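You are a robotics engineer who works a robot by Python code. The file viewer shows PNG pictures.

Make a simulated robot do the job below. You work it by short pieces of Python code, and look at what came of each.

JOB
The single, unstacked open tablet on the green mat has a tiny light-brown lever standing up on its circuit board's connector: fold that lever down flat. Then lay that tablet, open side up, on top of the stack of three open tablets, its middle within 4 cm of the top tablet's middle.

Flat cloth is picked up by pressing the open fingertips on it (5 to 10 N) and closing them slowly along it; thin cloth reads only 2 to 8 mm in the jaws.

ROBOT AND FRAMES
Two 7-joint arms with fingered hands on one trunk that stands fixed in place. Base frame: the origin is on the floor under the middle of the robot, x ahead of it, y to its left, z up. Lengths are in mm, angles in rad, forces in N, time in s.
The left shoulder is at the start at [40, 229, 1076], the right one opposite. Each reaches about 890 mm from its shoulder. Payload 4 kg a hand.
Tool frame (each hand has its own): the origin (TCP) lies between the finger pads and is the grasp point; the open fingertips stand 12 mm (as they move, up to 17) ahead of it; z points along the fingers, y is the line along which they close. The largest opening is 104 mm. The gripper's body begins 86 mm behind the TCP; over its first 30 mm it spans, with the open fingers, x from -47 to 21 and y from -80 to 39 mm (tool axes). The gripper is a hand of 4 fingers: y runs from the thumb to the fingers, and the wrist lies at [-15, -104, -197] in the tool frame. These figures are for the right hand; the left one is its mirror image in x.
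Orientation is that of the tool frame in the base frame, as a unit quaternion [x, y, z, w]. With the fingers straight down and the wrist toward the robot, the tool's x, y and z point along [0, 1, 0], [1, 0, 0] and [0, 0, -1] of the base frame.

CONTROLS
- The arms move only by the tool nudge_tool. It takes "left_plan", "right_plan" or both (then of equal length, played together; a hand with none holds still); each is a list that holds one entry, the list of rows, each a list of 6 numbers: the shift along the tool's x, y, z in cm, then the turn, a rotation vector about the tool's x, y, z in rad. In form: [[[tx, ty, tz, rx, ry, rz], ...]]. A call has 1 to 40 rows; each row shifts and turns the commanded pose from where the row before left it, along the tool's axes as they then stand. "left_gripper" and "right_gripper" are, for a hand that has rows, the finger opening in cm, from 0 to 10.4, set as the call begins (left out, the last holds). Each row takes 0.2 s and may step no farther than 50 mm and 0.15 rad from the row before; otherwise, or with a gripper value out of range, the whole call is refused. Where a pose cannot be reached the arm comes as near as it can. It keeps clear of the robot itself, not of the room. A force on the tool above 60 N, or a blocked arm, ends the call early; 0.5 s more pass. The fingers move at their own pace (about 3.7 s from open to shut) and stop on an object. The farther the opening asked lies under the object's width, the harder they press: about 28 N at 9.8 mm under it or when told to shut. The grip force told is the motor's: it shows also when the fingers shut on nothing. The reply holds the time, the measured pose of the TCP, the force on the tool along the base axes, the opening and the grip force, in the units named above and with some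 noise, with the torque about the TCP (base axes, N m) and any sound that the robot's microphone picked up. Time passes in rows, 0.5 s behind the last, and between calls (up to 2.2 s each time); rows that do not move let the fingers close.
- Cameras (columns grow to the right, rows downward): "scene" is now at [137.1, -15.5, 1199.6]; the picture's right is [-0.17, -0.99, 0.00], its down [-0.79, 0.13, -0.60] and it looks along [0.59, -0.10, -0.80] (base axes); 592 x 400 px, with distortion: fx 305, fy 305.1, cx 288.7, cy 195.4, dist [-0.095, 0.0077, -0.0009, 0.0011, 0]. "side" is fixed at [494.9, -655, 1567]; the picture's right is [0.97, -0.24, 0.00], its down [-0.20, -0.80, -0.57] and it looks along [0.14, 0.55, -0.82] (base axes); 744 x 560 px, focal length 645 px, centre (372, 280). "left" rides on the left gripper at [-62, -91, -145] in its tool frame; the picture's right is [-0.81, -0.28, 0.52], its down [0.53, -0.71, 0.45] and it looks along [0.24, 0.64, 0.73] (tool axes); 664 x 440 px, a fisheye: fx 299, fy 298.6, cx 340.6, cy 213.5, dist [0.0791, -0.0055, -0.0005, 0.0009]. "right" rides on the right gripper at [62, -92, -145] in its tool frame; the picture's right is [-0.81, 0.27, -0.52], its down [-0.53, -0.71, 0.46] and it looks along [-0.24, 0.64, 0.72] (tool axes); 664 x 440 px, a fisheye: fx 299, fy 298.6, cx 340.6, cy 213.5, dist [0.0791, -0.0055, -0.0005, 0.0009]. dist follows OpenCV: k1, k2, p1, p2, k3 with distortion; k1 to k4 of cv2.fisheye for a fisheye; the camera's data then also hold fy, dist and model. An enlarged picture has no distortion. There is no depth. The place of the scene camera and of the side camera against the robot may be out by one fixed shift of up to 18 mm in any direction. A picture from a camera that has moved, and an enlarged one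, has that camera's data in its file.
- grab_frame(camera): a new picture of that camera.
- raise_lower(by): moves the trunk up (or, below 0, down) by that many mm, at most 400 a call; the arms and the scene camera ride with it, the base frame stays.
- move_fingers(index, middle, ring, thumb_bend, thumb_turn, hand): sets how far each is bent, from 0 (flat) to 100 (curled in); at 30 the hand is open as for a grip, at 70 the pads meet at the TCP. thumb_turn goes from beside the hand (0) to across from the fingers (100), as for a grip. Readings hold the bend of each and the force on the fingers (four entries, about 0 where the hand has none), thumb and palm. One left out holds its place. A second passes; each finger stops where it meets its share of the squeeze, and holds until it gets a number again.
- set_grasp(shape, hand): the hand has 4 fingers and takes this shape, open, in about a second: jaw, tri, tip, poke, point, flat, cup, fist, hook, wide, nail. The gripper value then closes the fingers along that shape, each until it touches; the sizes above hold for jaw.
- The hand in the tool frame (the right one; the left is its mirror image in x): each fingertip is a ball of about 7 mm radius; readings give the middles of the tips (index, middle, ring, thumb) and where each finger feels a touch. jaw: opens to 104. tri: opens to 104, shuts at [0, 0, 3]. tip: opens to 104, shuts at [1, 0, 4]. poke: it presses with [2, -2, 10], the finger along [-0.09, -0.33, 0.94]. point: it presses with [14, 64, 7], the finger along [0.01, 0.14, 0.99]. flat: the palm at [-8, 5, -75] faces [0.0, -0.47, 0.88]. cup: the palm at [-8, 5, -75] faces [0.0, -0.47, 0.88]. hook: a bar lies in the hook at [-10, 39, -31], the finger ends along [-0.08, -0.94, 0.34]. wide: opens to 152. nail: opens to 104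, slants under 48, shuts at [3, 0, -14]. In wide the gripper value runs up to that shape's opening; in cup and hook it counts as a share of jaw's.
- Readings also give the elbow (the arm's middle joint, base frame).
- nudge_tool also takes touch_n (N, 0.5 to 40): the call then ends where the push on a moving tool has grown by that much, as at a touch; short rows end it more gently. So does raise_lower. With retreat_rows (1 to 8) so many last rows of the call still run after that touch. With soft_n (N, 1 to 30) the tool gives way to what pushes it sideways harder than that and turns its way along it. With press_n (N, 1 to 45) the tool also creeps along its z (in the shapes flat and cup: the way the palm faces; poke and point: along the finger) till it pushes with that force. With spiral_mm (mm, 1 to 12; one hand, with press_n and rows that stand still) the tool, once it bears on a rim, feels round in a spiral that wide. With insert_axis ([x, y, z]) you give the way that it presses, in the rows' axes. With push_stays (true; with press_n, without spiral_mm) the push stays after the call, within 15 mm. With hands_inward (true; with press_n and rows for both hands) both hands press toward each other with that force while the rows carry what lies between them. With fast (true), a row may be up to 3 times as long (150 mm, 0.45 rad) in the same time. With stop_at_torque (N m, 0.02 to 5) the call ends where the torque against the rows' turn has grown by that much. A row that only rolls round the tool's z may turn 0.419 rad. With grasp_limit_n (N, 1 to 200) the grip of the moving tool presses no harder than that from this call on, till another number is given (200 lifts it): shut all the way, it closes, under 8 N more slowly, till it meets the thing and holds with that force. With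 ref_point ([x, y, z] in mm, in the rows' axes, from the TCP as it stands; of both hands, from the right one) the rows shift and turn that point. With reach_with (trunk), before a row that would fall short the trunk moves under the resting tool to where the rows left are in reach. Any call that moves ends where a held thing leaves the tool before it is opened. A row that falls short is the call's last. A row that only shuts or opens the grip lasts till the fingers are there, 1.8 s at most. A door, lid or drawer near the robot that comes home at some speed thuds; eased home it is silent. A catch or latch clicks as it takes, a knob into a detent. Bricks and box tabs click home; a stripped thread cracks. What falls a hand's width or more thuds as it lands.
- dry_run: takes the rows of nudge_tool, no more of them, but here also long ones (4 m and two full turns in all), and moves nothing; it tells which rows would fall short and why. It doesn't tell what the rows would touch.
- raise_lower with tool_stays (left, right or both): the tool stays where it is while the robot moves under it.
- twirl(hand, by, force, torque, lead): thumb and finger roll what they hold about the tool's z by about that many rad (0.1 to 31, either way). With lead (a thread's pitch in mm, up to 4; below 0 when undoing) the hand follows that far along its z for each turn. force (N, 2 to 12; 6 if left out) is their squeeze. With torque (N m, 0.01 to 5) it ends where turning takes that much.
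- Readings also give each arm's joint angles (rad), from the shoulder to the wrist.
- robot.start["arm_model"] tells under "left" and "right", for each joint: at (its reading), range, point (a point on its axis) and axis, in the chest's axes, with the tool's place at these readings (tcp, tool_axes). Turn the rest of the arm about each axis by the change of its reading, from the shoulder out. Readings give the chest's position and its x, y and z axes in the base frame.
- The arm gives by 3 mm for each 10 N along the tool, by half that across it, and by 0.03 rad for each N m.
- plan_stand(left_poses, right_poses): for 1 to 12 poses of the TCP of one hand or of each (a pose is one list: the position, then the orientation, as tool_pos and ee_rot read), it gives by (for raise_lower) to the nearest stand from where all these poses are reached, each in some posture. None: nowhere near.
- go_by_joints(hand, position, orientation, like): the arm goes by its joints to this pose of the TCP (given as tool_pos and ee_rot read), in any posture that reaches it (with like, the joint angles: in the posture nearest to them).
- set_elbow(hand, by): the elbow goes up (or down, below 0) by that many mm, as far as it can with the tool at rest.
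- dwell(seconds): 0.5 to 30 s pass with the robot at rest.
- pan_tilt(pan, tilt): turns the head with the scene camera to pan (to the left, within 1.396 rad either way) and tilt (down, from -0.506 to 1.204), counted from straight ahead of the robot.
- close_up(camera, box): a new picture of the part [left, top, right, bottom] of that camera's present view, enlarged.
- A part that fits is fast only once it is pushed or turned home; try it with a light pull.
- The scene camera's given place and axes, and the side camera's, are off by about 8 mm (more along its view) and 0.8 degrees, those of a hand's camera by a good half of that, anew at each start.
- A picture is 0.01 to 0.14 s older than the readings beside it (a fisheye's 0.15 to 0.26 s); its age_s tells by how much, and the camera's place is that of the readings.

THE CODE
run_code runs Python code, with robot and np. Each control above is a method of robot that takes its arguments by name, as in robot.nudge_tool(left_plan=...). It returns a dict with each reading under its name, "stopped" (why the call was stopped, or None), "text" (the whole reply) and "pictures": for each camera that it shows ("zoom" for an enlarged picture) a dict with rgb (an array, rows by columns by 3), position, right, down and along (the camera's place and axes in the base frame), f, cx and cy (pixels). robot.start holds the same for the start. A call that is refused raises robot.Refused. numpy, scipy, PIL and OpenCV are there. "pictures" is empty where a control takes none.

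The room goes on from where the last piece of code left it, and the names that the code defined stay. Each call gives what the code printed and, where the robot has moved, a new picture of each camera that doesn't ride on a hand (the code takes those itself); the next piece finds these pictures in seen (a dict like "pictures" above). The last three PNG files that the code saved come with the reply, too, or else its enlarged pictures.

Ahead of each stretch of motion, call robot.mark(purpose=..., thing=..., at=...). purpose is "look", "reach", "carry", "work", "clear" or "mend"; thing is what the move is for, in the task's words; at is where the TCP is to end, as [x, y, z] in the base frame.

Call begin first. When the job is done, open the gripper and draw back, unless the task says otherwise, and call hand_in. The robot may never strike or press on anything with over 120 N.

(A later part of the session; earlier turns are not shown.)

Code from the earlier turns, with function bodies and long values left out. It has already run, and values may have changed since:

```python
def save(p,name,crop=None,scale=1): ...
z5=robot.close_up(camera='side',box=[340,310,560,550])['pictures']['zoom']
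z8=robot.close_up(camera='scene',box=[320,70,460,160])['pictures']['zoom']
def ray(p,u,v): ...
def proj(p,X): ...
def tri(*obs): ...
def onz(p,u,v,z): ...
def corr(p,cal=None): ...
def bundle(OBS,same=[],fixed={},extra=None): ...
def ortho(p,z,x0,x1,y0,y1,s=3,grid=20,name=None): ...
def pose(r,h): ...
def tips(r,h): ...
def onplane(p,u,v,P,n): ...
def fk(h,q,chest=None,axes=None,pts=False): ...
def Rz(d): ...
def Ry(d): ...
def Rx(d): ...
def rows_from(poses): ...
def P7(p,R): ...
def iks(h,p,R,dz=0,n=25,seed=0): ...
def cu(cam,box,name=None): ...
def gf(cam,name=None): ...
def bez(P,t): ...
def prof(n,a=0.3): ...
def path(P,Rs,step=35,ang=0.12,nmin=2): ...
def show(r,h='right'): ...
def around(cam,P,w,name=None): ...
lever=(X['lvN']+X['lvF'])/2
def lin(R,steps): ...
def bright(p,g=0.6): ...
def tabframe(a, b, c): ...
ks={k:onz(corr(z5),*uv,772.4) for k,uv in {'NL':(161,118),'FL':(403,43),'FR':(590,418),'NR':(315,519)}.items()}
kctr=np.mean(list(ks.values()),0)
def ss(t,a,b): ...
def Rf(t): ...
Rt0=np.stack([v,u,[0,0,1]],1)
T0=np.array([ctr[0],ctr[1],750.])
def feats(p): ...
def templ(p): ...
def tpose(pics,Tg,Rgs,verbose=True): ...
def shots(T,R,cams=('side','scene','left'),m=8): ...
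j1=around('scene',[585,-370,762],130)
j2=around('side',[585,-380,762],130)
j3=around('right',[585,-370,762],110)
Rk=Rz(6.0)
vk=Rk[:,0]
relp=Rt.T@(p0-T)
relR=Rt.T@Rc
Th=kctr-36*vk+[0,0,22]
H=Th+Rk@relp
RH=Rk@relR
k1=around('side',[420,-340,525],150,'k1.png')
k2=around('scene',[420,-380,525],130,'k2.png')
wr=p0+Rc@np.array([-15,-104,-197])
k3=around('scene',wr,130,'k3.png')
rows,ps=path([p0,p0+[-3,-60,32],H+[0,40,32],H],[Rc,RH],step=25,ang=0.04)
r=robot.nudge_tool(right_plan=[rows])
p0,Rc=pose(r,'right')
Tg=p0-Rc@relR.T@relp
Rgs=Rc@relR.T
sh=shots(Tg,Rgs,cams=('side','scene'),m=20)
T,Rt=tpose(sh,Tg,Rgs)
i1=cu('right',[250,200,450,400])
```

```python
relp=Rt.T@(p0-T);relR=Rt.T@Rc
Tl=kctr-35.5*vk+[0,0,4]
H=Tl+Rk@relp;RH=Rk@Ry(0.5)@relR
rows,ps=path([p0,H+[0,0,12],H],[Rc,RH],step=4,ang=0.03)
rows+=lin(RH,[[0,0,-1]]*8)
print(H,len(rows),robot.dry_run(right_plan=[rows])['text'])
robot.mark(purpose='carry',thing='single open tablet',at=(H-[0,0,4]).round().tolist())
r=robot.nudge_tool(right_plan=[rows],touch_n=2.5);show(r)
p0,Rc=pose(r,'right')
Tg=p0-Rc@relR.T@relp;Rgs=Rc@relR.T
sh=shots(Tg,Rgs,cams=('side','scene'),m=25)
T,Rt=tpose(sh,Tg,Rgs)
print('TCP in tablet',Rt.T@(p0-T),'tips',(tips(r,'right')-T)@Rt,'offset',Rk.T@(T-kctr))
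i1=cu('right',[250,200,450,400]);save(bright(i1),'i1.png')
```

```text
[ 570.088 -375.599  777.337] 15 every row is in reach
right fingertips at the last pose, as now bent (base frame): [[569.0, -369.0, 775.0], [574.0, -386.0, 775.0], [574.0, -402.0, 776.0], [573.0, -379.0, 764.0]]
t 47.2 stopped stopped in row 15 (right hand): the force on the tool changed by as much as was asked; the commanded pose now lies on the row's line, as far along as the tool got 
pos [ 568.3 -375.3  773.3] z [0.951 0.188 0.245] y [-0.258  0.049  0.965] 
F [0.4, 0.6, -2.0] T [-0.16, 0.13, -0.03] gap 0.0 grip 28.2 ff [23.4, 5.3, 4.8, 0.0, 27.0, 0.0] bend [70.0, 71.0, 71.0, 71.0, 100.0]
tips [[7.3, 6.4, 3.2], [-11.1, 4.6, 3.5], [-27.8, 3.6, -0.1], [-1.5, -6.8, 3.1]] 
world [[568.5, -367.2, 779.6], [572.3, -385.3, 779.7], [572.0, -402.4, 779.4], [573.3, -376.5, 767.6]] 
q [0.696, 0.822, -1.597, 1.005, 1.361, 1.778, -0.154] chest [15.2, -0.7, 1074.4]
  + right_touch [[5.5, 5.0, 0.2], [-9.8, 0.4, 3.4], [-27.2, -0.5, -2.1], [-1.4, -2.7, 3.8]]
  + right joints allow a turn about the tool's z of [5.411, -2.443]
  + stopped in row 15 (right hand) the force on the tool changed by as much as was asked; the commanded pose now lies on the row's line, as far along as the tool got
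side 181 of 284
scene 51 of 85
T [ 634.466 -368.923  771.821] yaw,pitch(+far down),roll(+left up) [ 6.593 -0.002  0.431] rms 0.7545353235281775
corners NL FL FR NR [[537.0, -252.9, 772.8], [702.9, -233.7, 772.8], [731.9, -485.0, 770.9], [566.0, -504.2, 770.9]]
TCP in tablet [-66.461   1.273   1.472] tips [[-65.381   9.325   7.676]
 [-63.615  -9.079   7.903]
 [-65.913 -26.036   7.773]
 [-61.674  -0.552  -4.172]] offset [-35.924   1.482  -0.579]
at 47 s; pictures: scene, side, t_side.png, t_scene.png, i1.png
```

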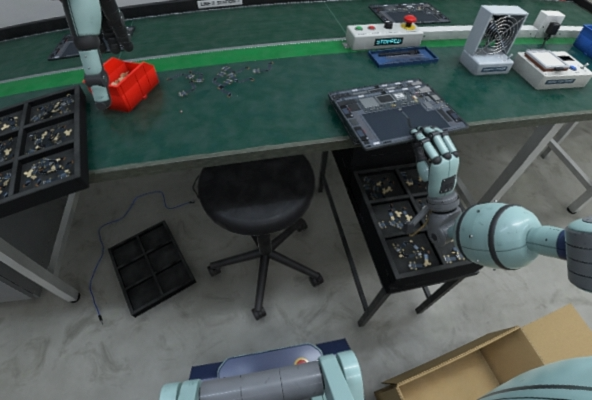

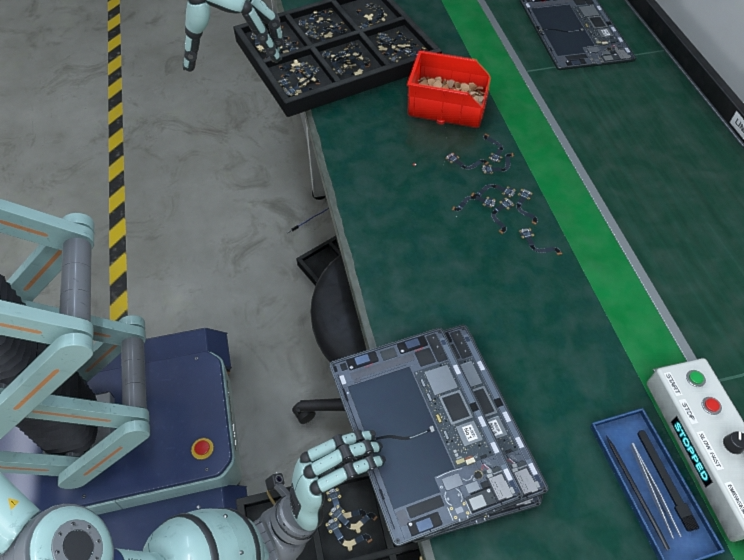

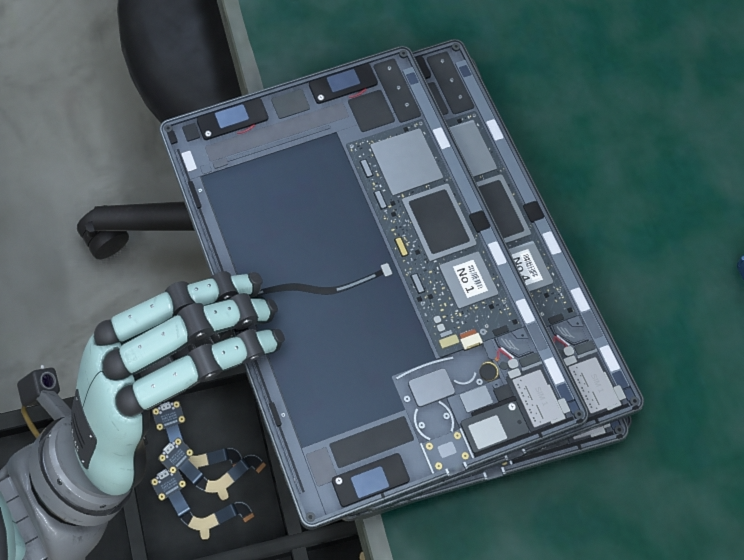

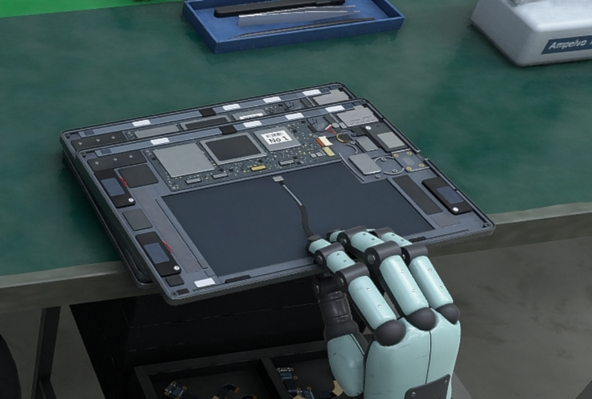

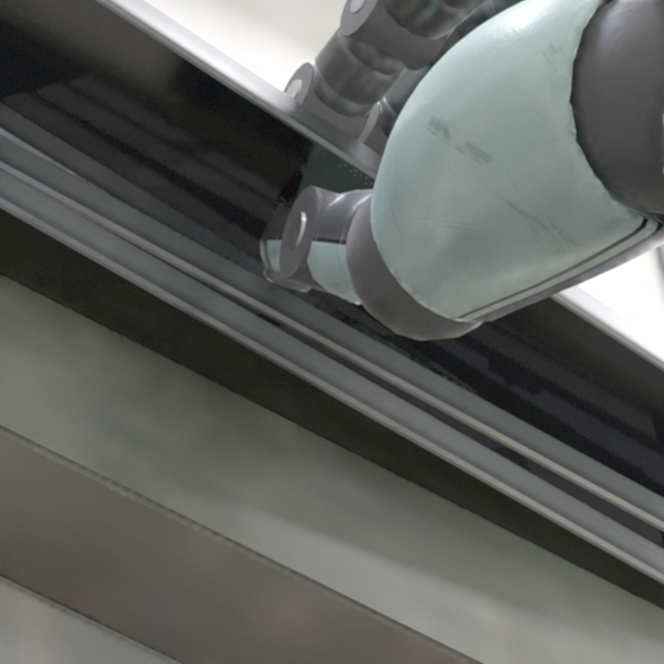

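```python
Tk,Rkk=tpose([z5,z8],kctr-[0,0,7.5],Rk)
p0,Rc=pose(r,'right')
back=[0,0,1,2,3,6,10,14,16,14,9,4]
steps=[-vk*b for b in back];steps[0]=np.array([0,0,-0.5])
rows=lin(Rc,steps)
print(robot.dry_run(right_plan=[rows])['text'][:120])
robot.mark(purpose='clear',thing='single open tablet',at=(p0+np.sum(steps,0)).round().tolist())
r=robot.nudge_tool(right_plan=[rows],right_gripper=6.0);show(r)
sh=shots(T,Rt,cams=('side','scene'),m=25)
T,Rt=tpose(sh,T,Rt)
print('offset',Rk.T@(T-Tk),np.linalg.norm((T-Tk)[:2]))
lv=T+Rt@(Rt0.T@(lever-T0))
m1=around('side',lv+[12,0,0],30,'m1.png')
```

```text
side 239 of 312
scene 76 of 99
T [ 670.219 -366.832  764.169] yaw,pitch(+far down),roll(+left up) [6.087 0.052 0.072] rms 0.9660469203528697
corners NL FL FR NR [[573.8, -249.9, 764.4], [739.8, -232.2, 764.3], [766.7, -483.8, 763.9], [600.6, -501.5, 764.1]]
every row is in reach
right fingertips at the last pose, as now bent (base frame): [[490.0, -376.0, 778.0], [495.0, -393
t 52.0 stopped None 
pos [ 490.1 -383.8  771.5] z [0.951 0.184 0.248] y [-0.26   0.045  0.965] 
F [-0.2, -0.9, 0.6] T [0.03, -0.01, 0.04] gap 59.6 grip 0.1 ff [0.0, 0.0, 0.0, 0.0, 0.1, 0.0] bend [47.0, 47.0, 47.0, 47.0, 100.0]
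tips [[6.5, 37.3, 4.5], [-11.0, 37.1, 4.6], [-27.3, 37.3, -0.2], [-0.2, -38.2, 3.1]] 
world [[483.6, -374.9, 808.0], [486.7, -392.1, 809.4], [484.7, -409.0, 809.9], [503.0, -385.2, 735.4]] 
q [0.55, 0.976, -1.545, 1.257, 1.279, 1.848, -0.274] chest [15.0, -0.6, 1074.2]
  + right joints allow a turn about the tool's z of [3.316, -2.443]
side 181 of 295
scene 68 of 99
T [ 635.715 -368.909  771.383] yaw,pitch(+far down),roll(+left up) [6.445 0.059 0.062] rms 0.9026501687314533
corners NL FL FR NR [[538.5, -252.6, 771.6], [704.5, -233.8, 771.4], [732.9, -485.2, 771.2], [566.9, -504.0, 771.3]]
offset [-34.533   1.541   7.214] 34.56734331761883
at 52 s; pictures: scene, side, t_side.png, t_scene.png, m1.png
```

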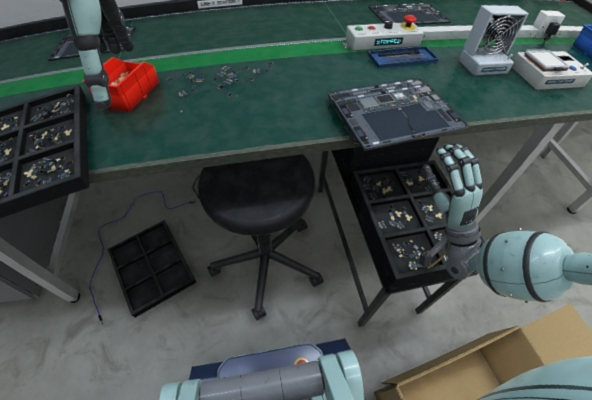

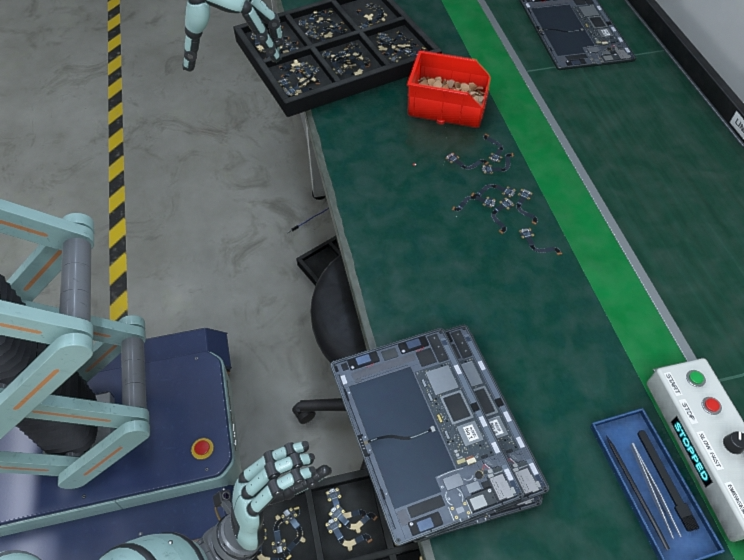

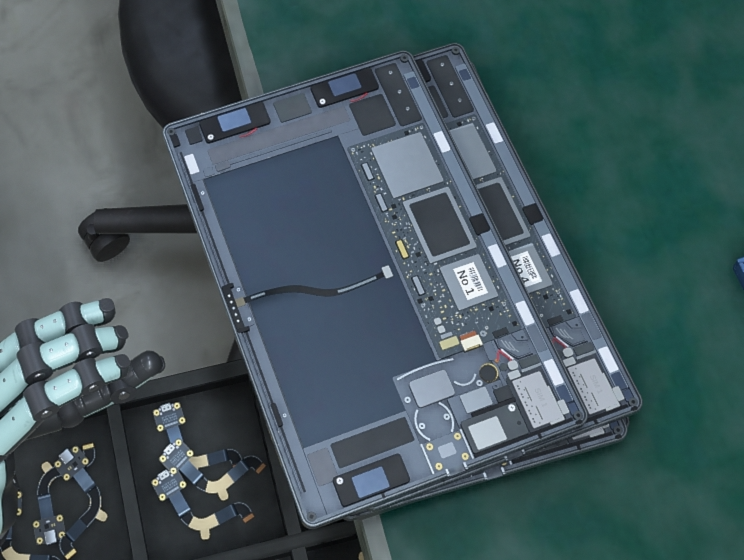

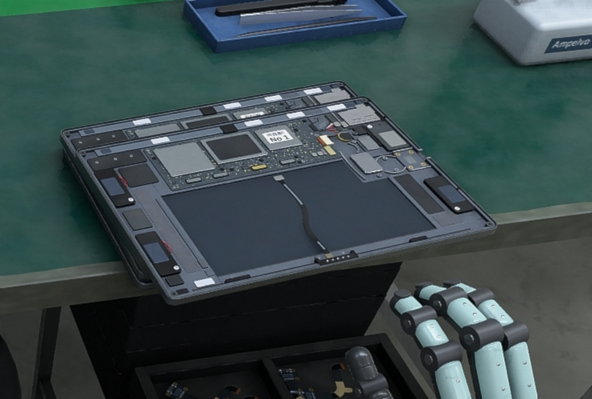

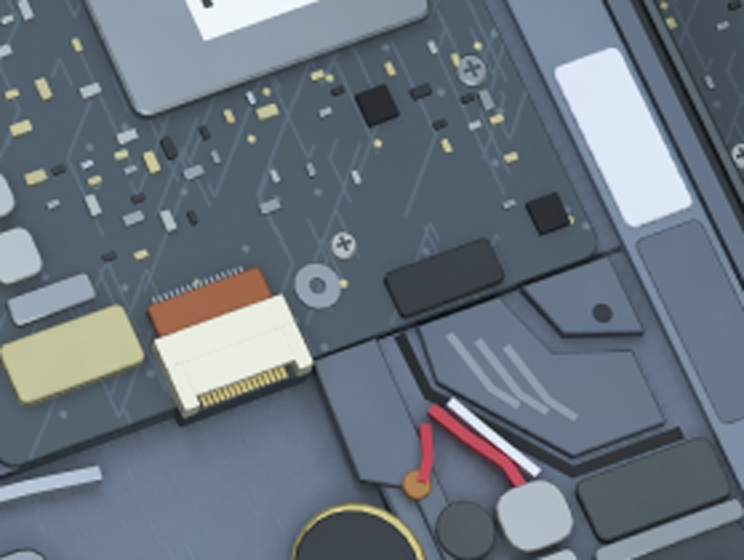

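```python
qs,qc=corr(sh[0]),corr(sh[1])
for a,b in [(((444,141),(161,140)),((493,132),(166,126))),(((553,371),(337,107)),((604,362),(312,91)))]:
    A,ea=tri((qs,*a[0]),(qc,*a[1]));B,eb=tri((qs,*b[0]),(qc,*b[1]))
    print(A,ea,B,eb,A-B,np.linalg.norm((A-B)[:2]))
print('lower FL, FR now',onz(qs,456,50,772.4),onz(qs,631,404,772.4),'before',ks['FL'],ks['FR'])
```

```text
[ 707.021 -302.357  778.599] [1.1, 1.1] [ 732.747 -309.694  779.005] [8.5, 8.5] [-25.726   7.336  -0.406] 26.751537802499243
[ 722.809 -453.885  778.841] [0.9, 0.9] [ 756.793 -452.234  770.759] [0.9, 0.9] [-33.985  -1.651   8.082] 34.024668914272475
lower FL, FR now [ 737.371 -237.264  772.4  ] [ 761.448 -479.226  772.4  ] before [ 735.679 -237.998  772.4  ] [ 760.751 -479.295  772.4  ]
at 52 s; pictures: none, as the robot has not moved
```

```python
for a,b in [((444,141),(493,132)),((553,371),(604,362)),((405,58),(456,50)),((579,414),(631,404)),((478,223),(531,213))]:
    d=onz(qs,*a,778.6)-onz(qs,*b,771.3);print(d,round(np.linalg.norm(d[:2]),1))
print('hand clearance',[round(float(-83.5-(Rt.T@(t-T))[0]-7),1) for t in tips(r,'right')])
```

```text
[-33.939  -2.3     7.3  ] 34.0
[-32.26   -0.155   7.3  ] 32.3
[-36.132  -2.088   7.3  ] 36.2
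[-32.573  -0.243   7.3  ] 32.6
[-35.433  -1.642   7.3  ] 35.5
hand clearance [61.3, 60.2, 64.0, 43.2]
at 52 s; pictures: none, as the robot has not moved
```

Request:
hand_in()

```text
Handed in.
```

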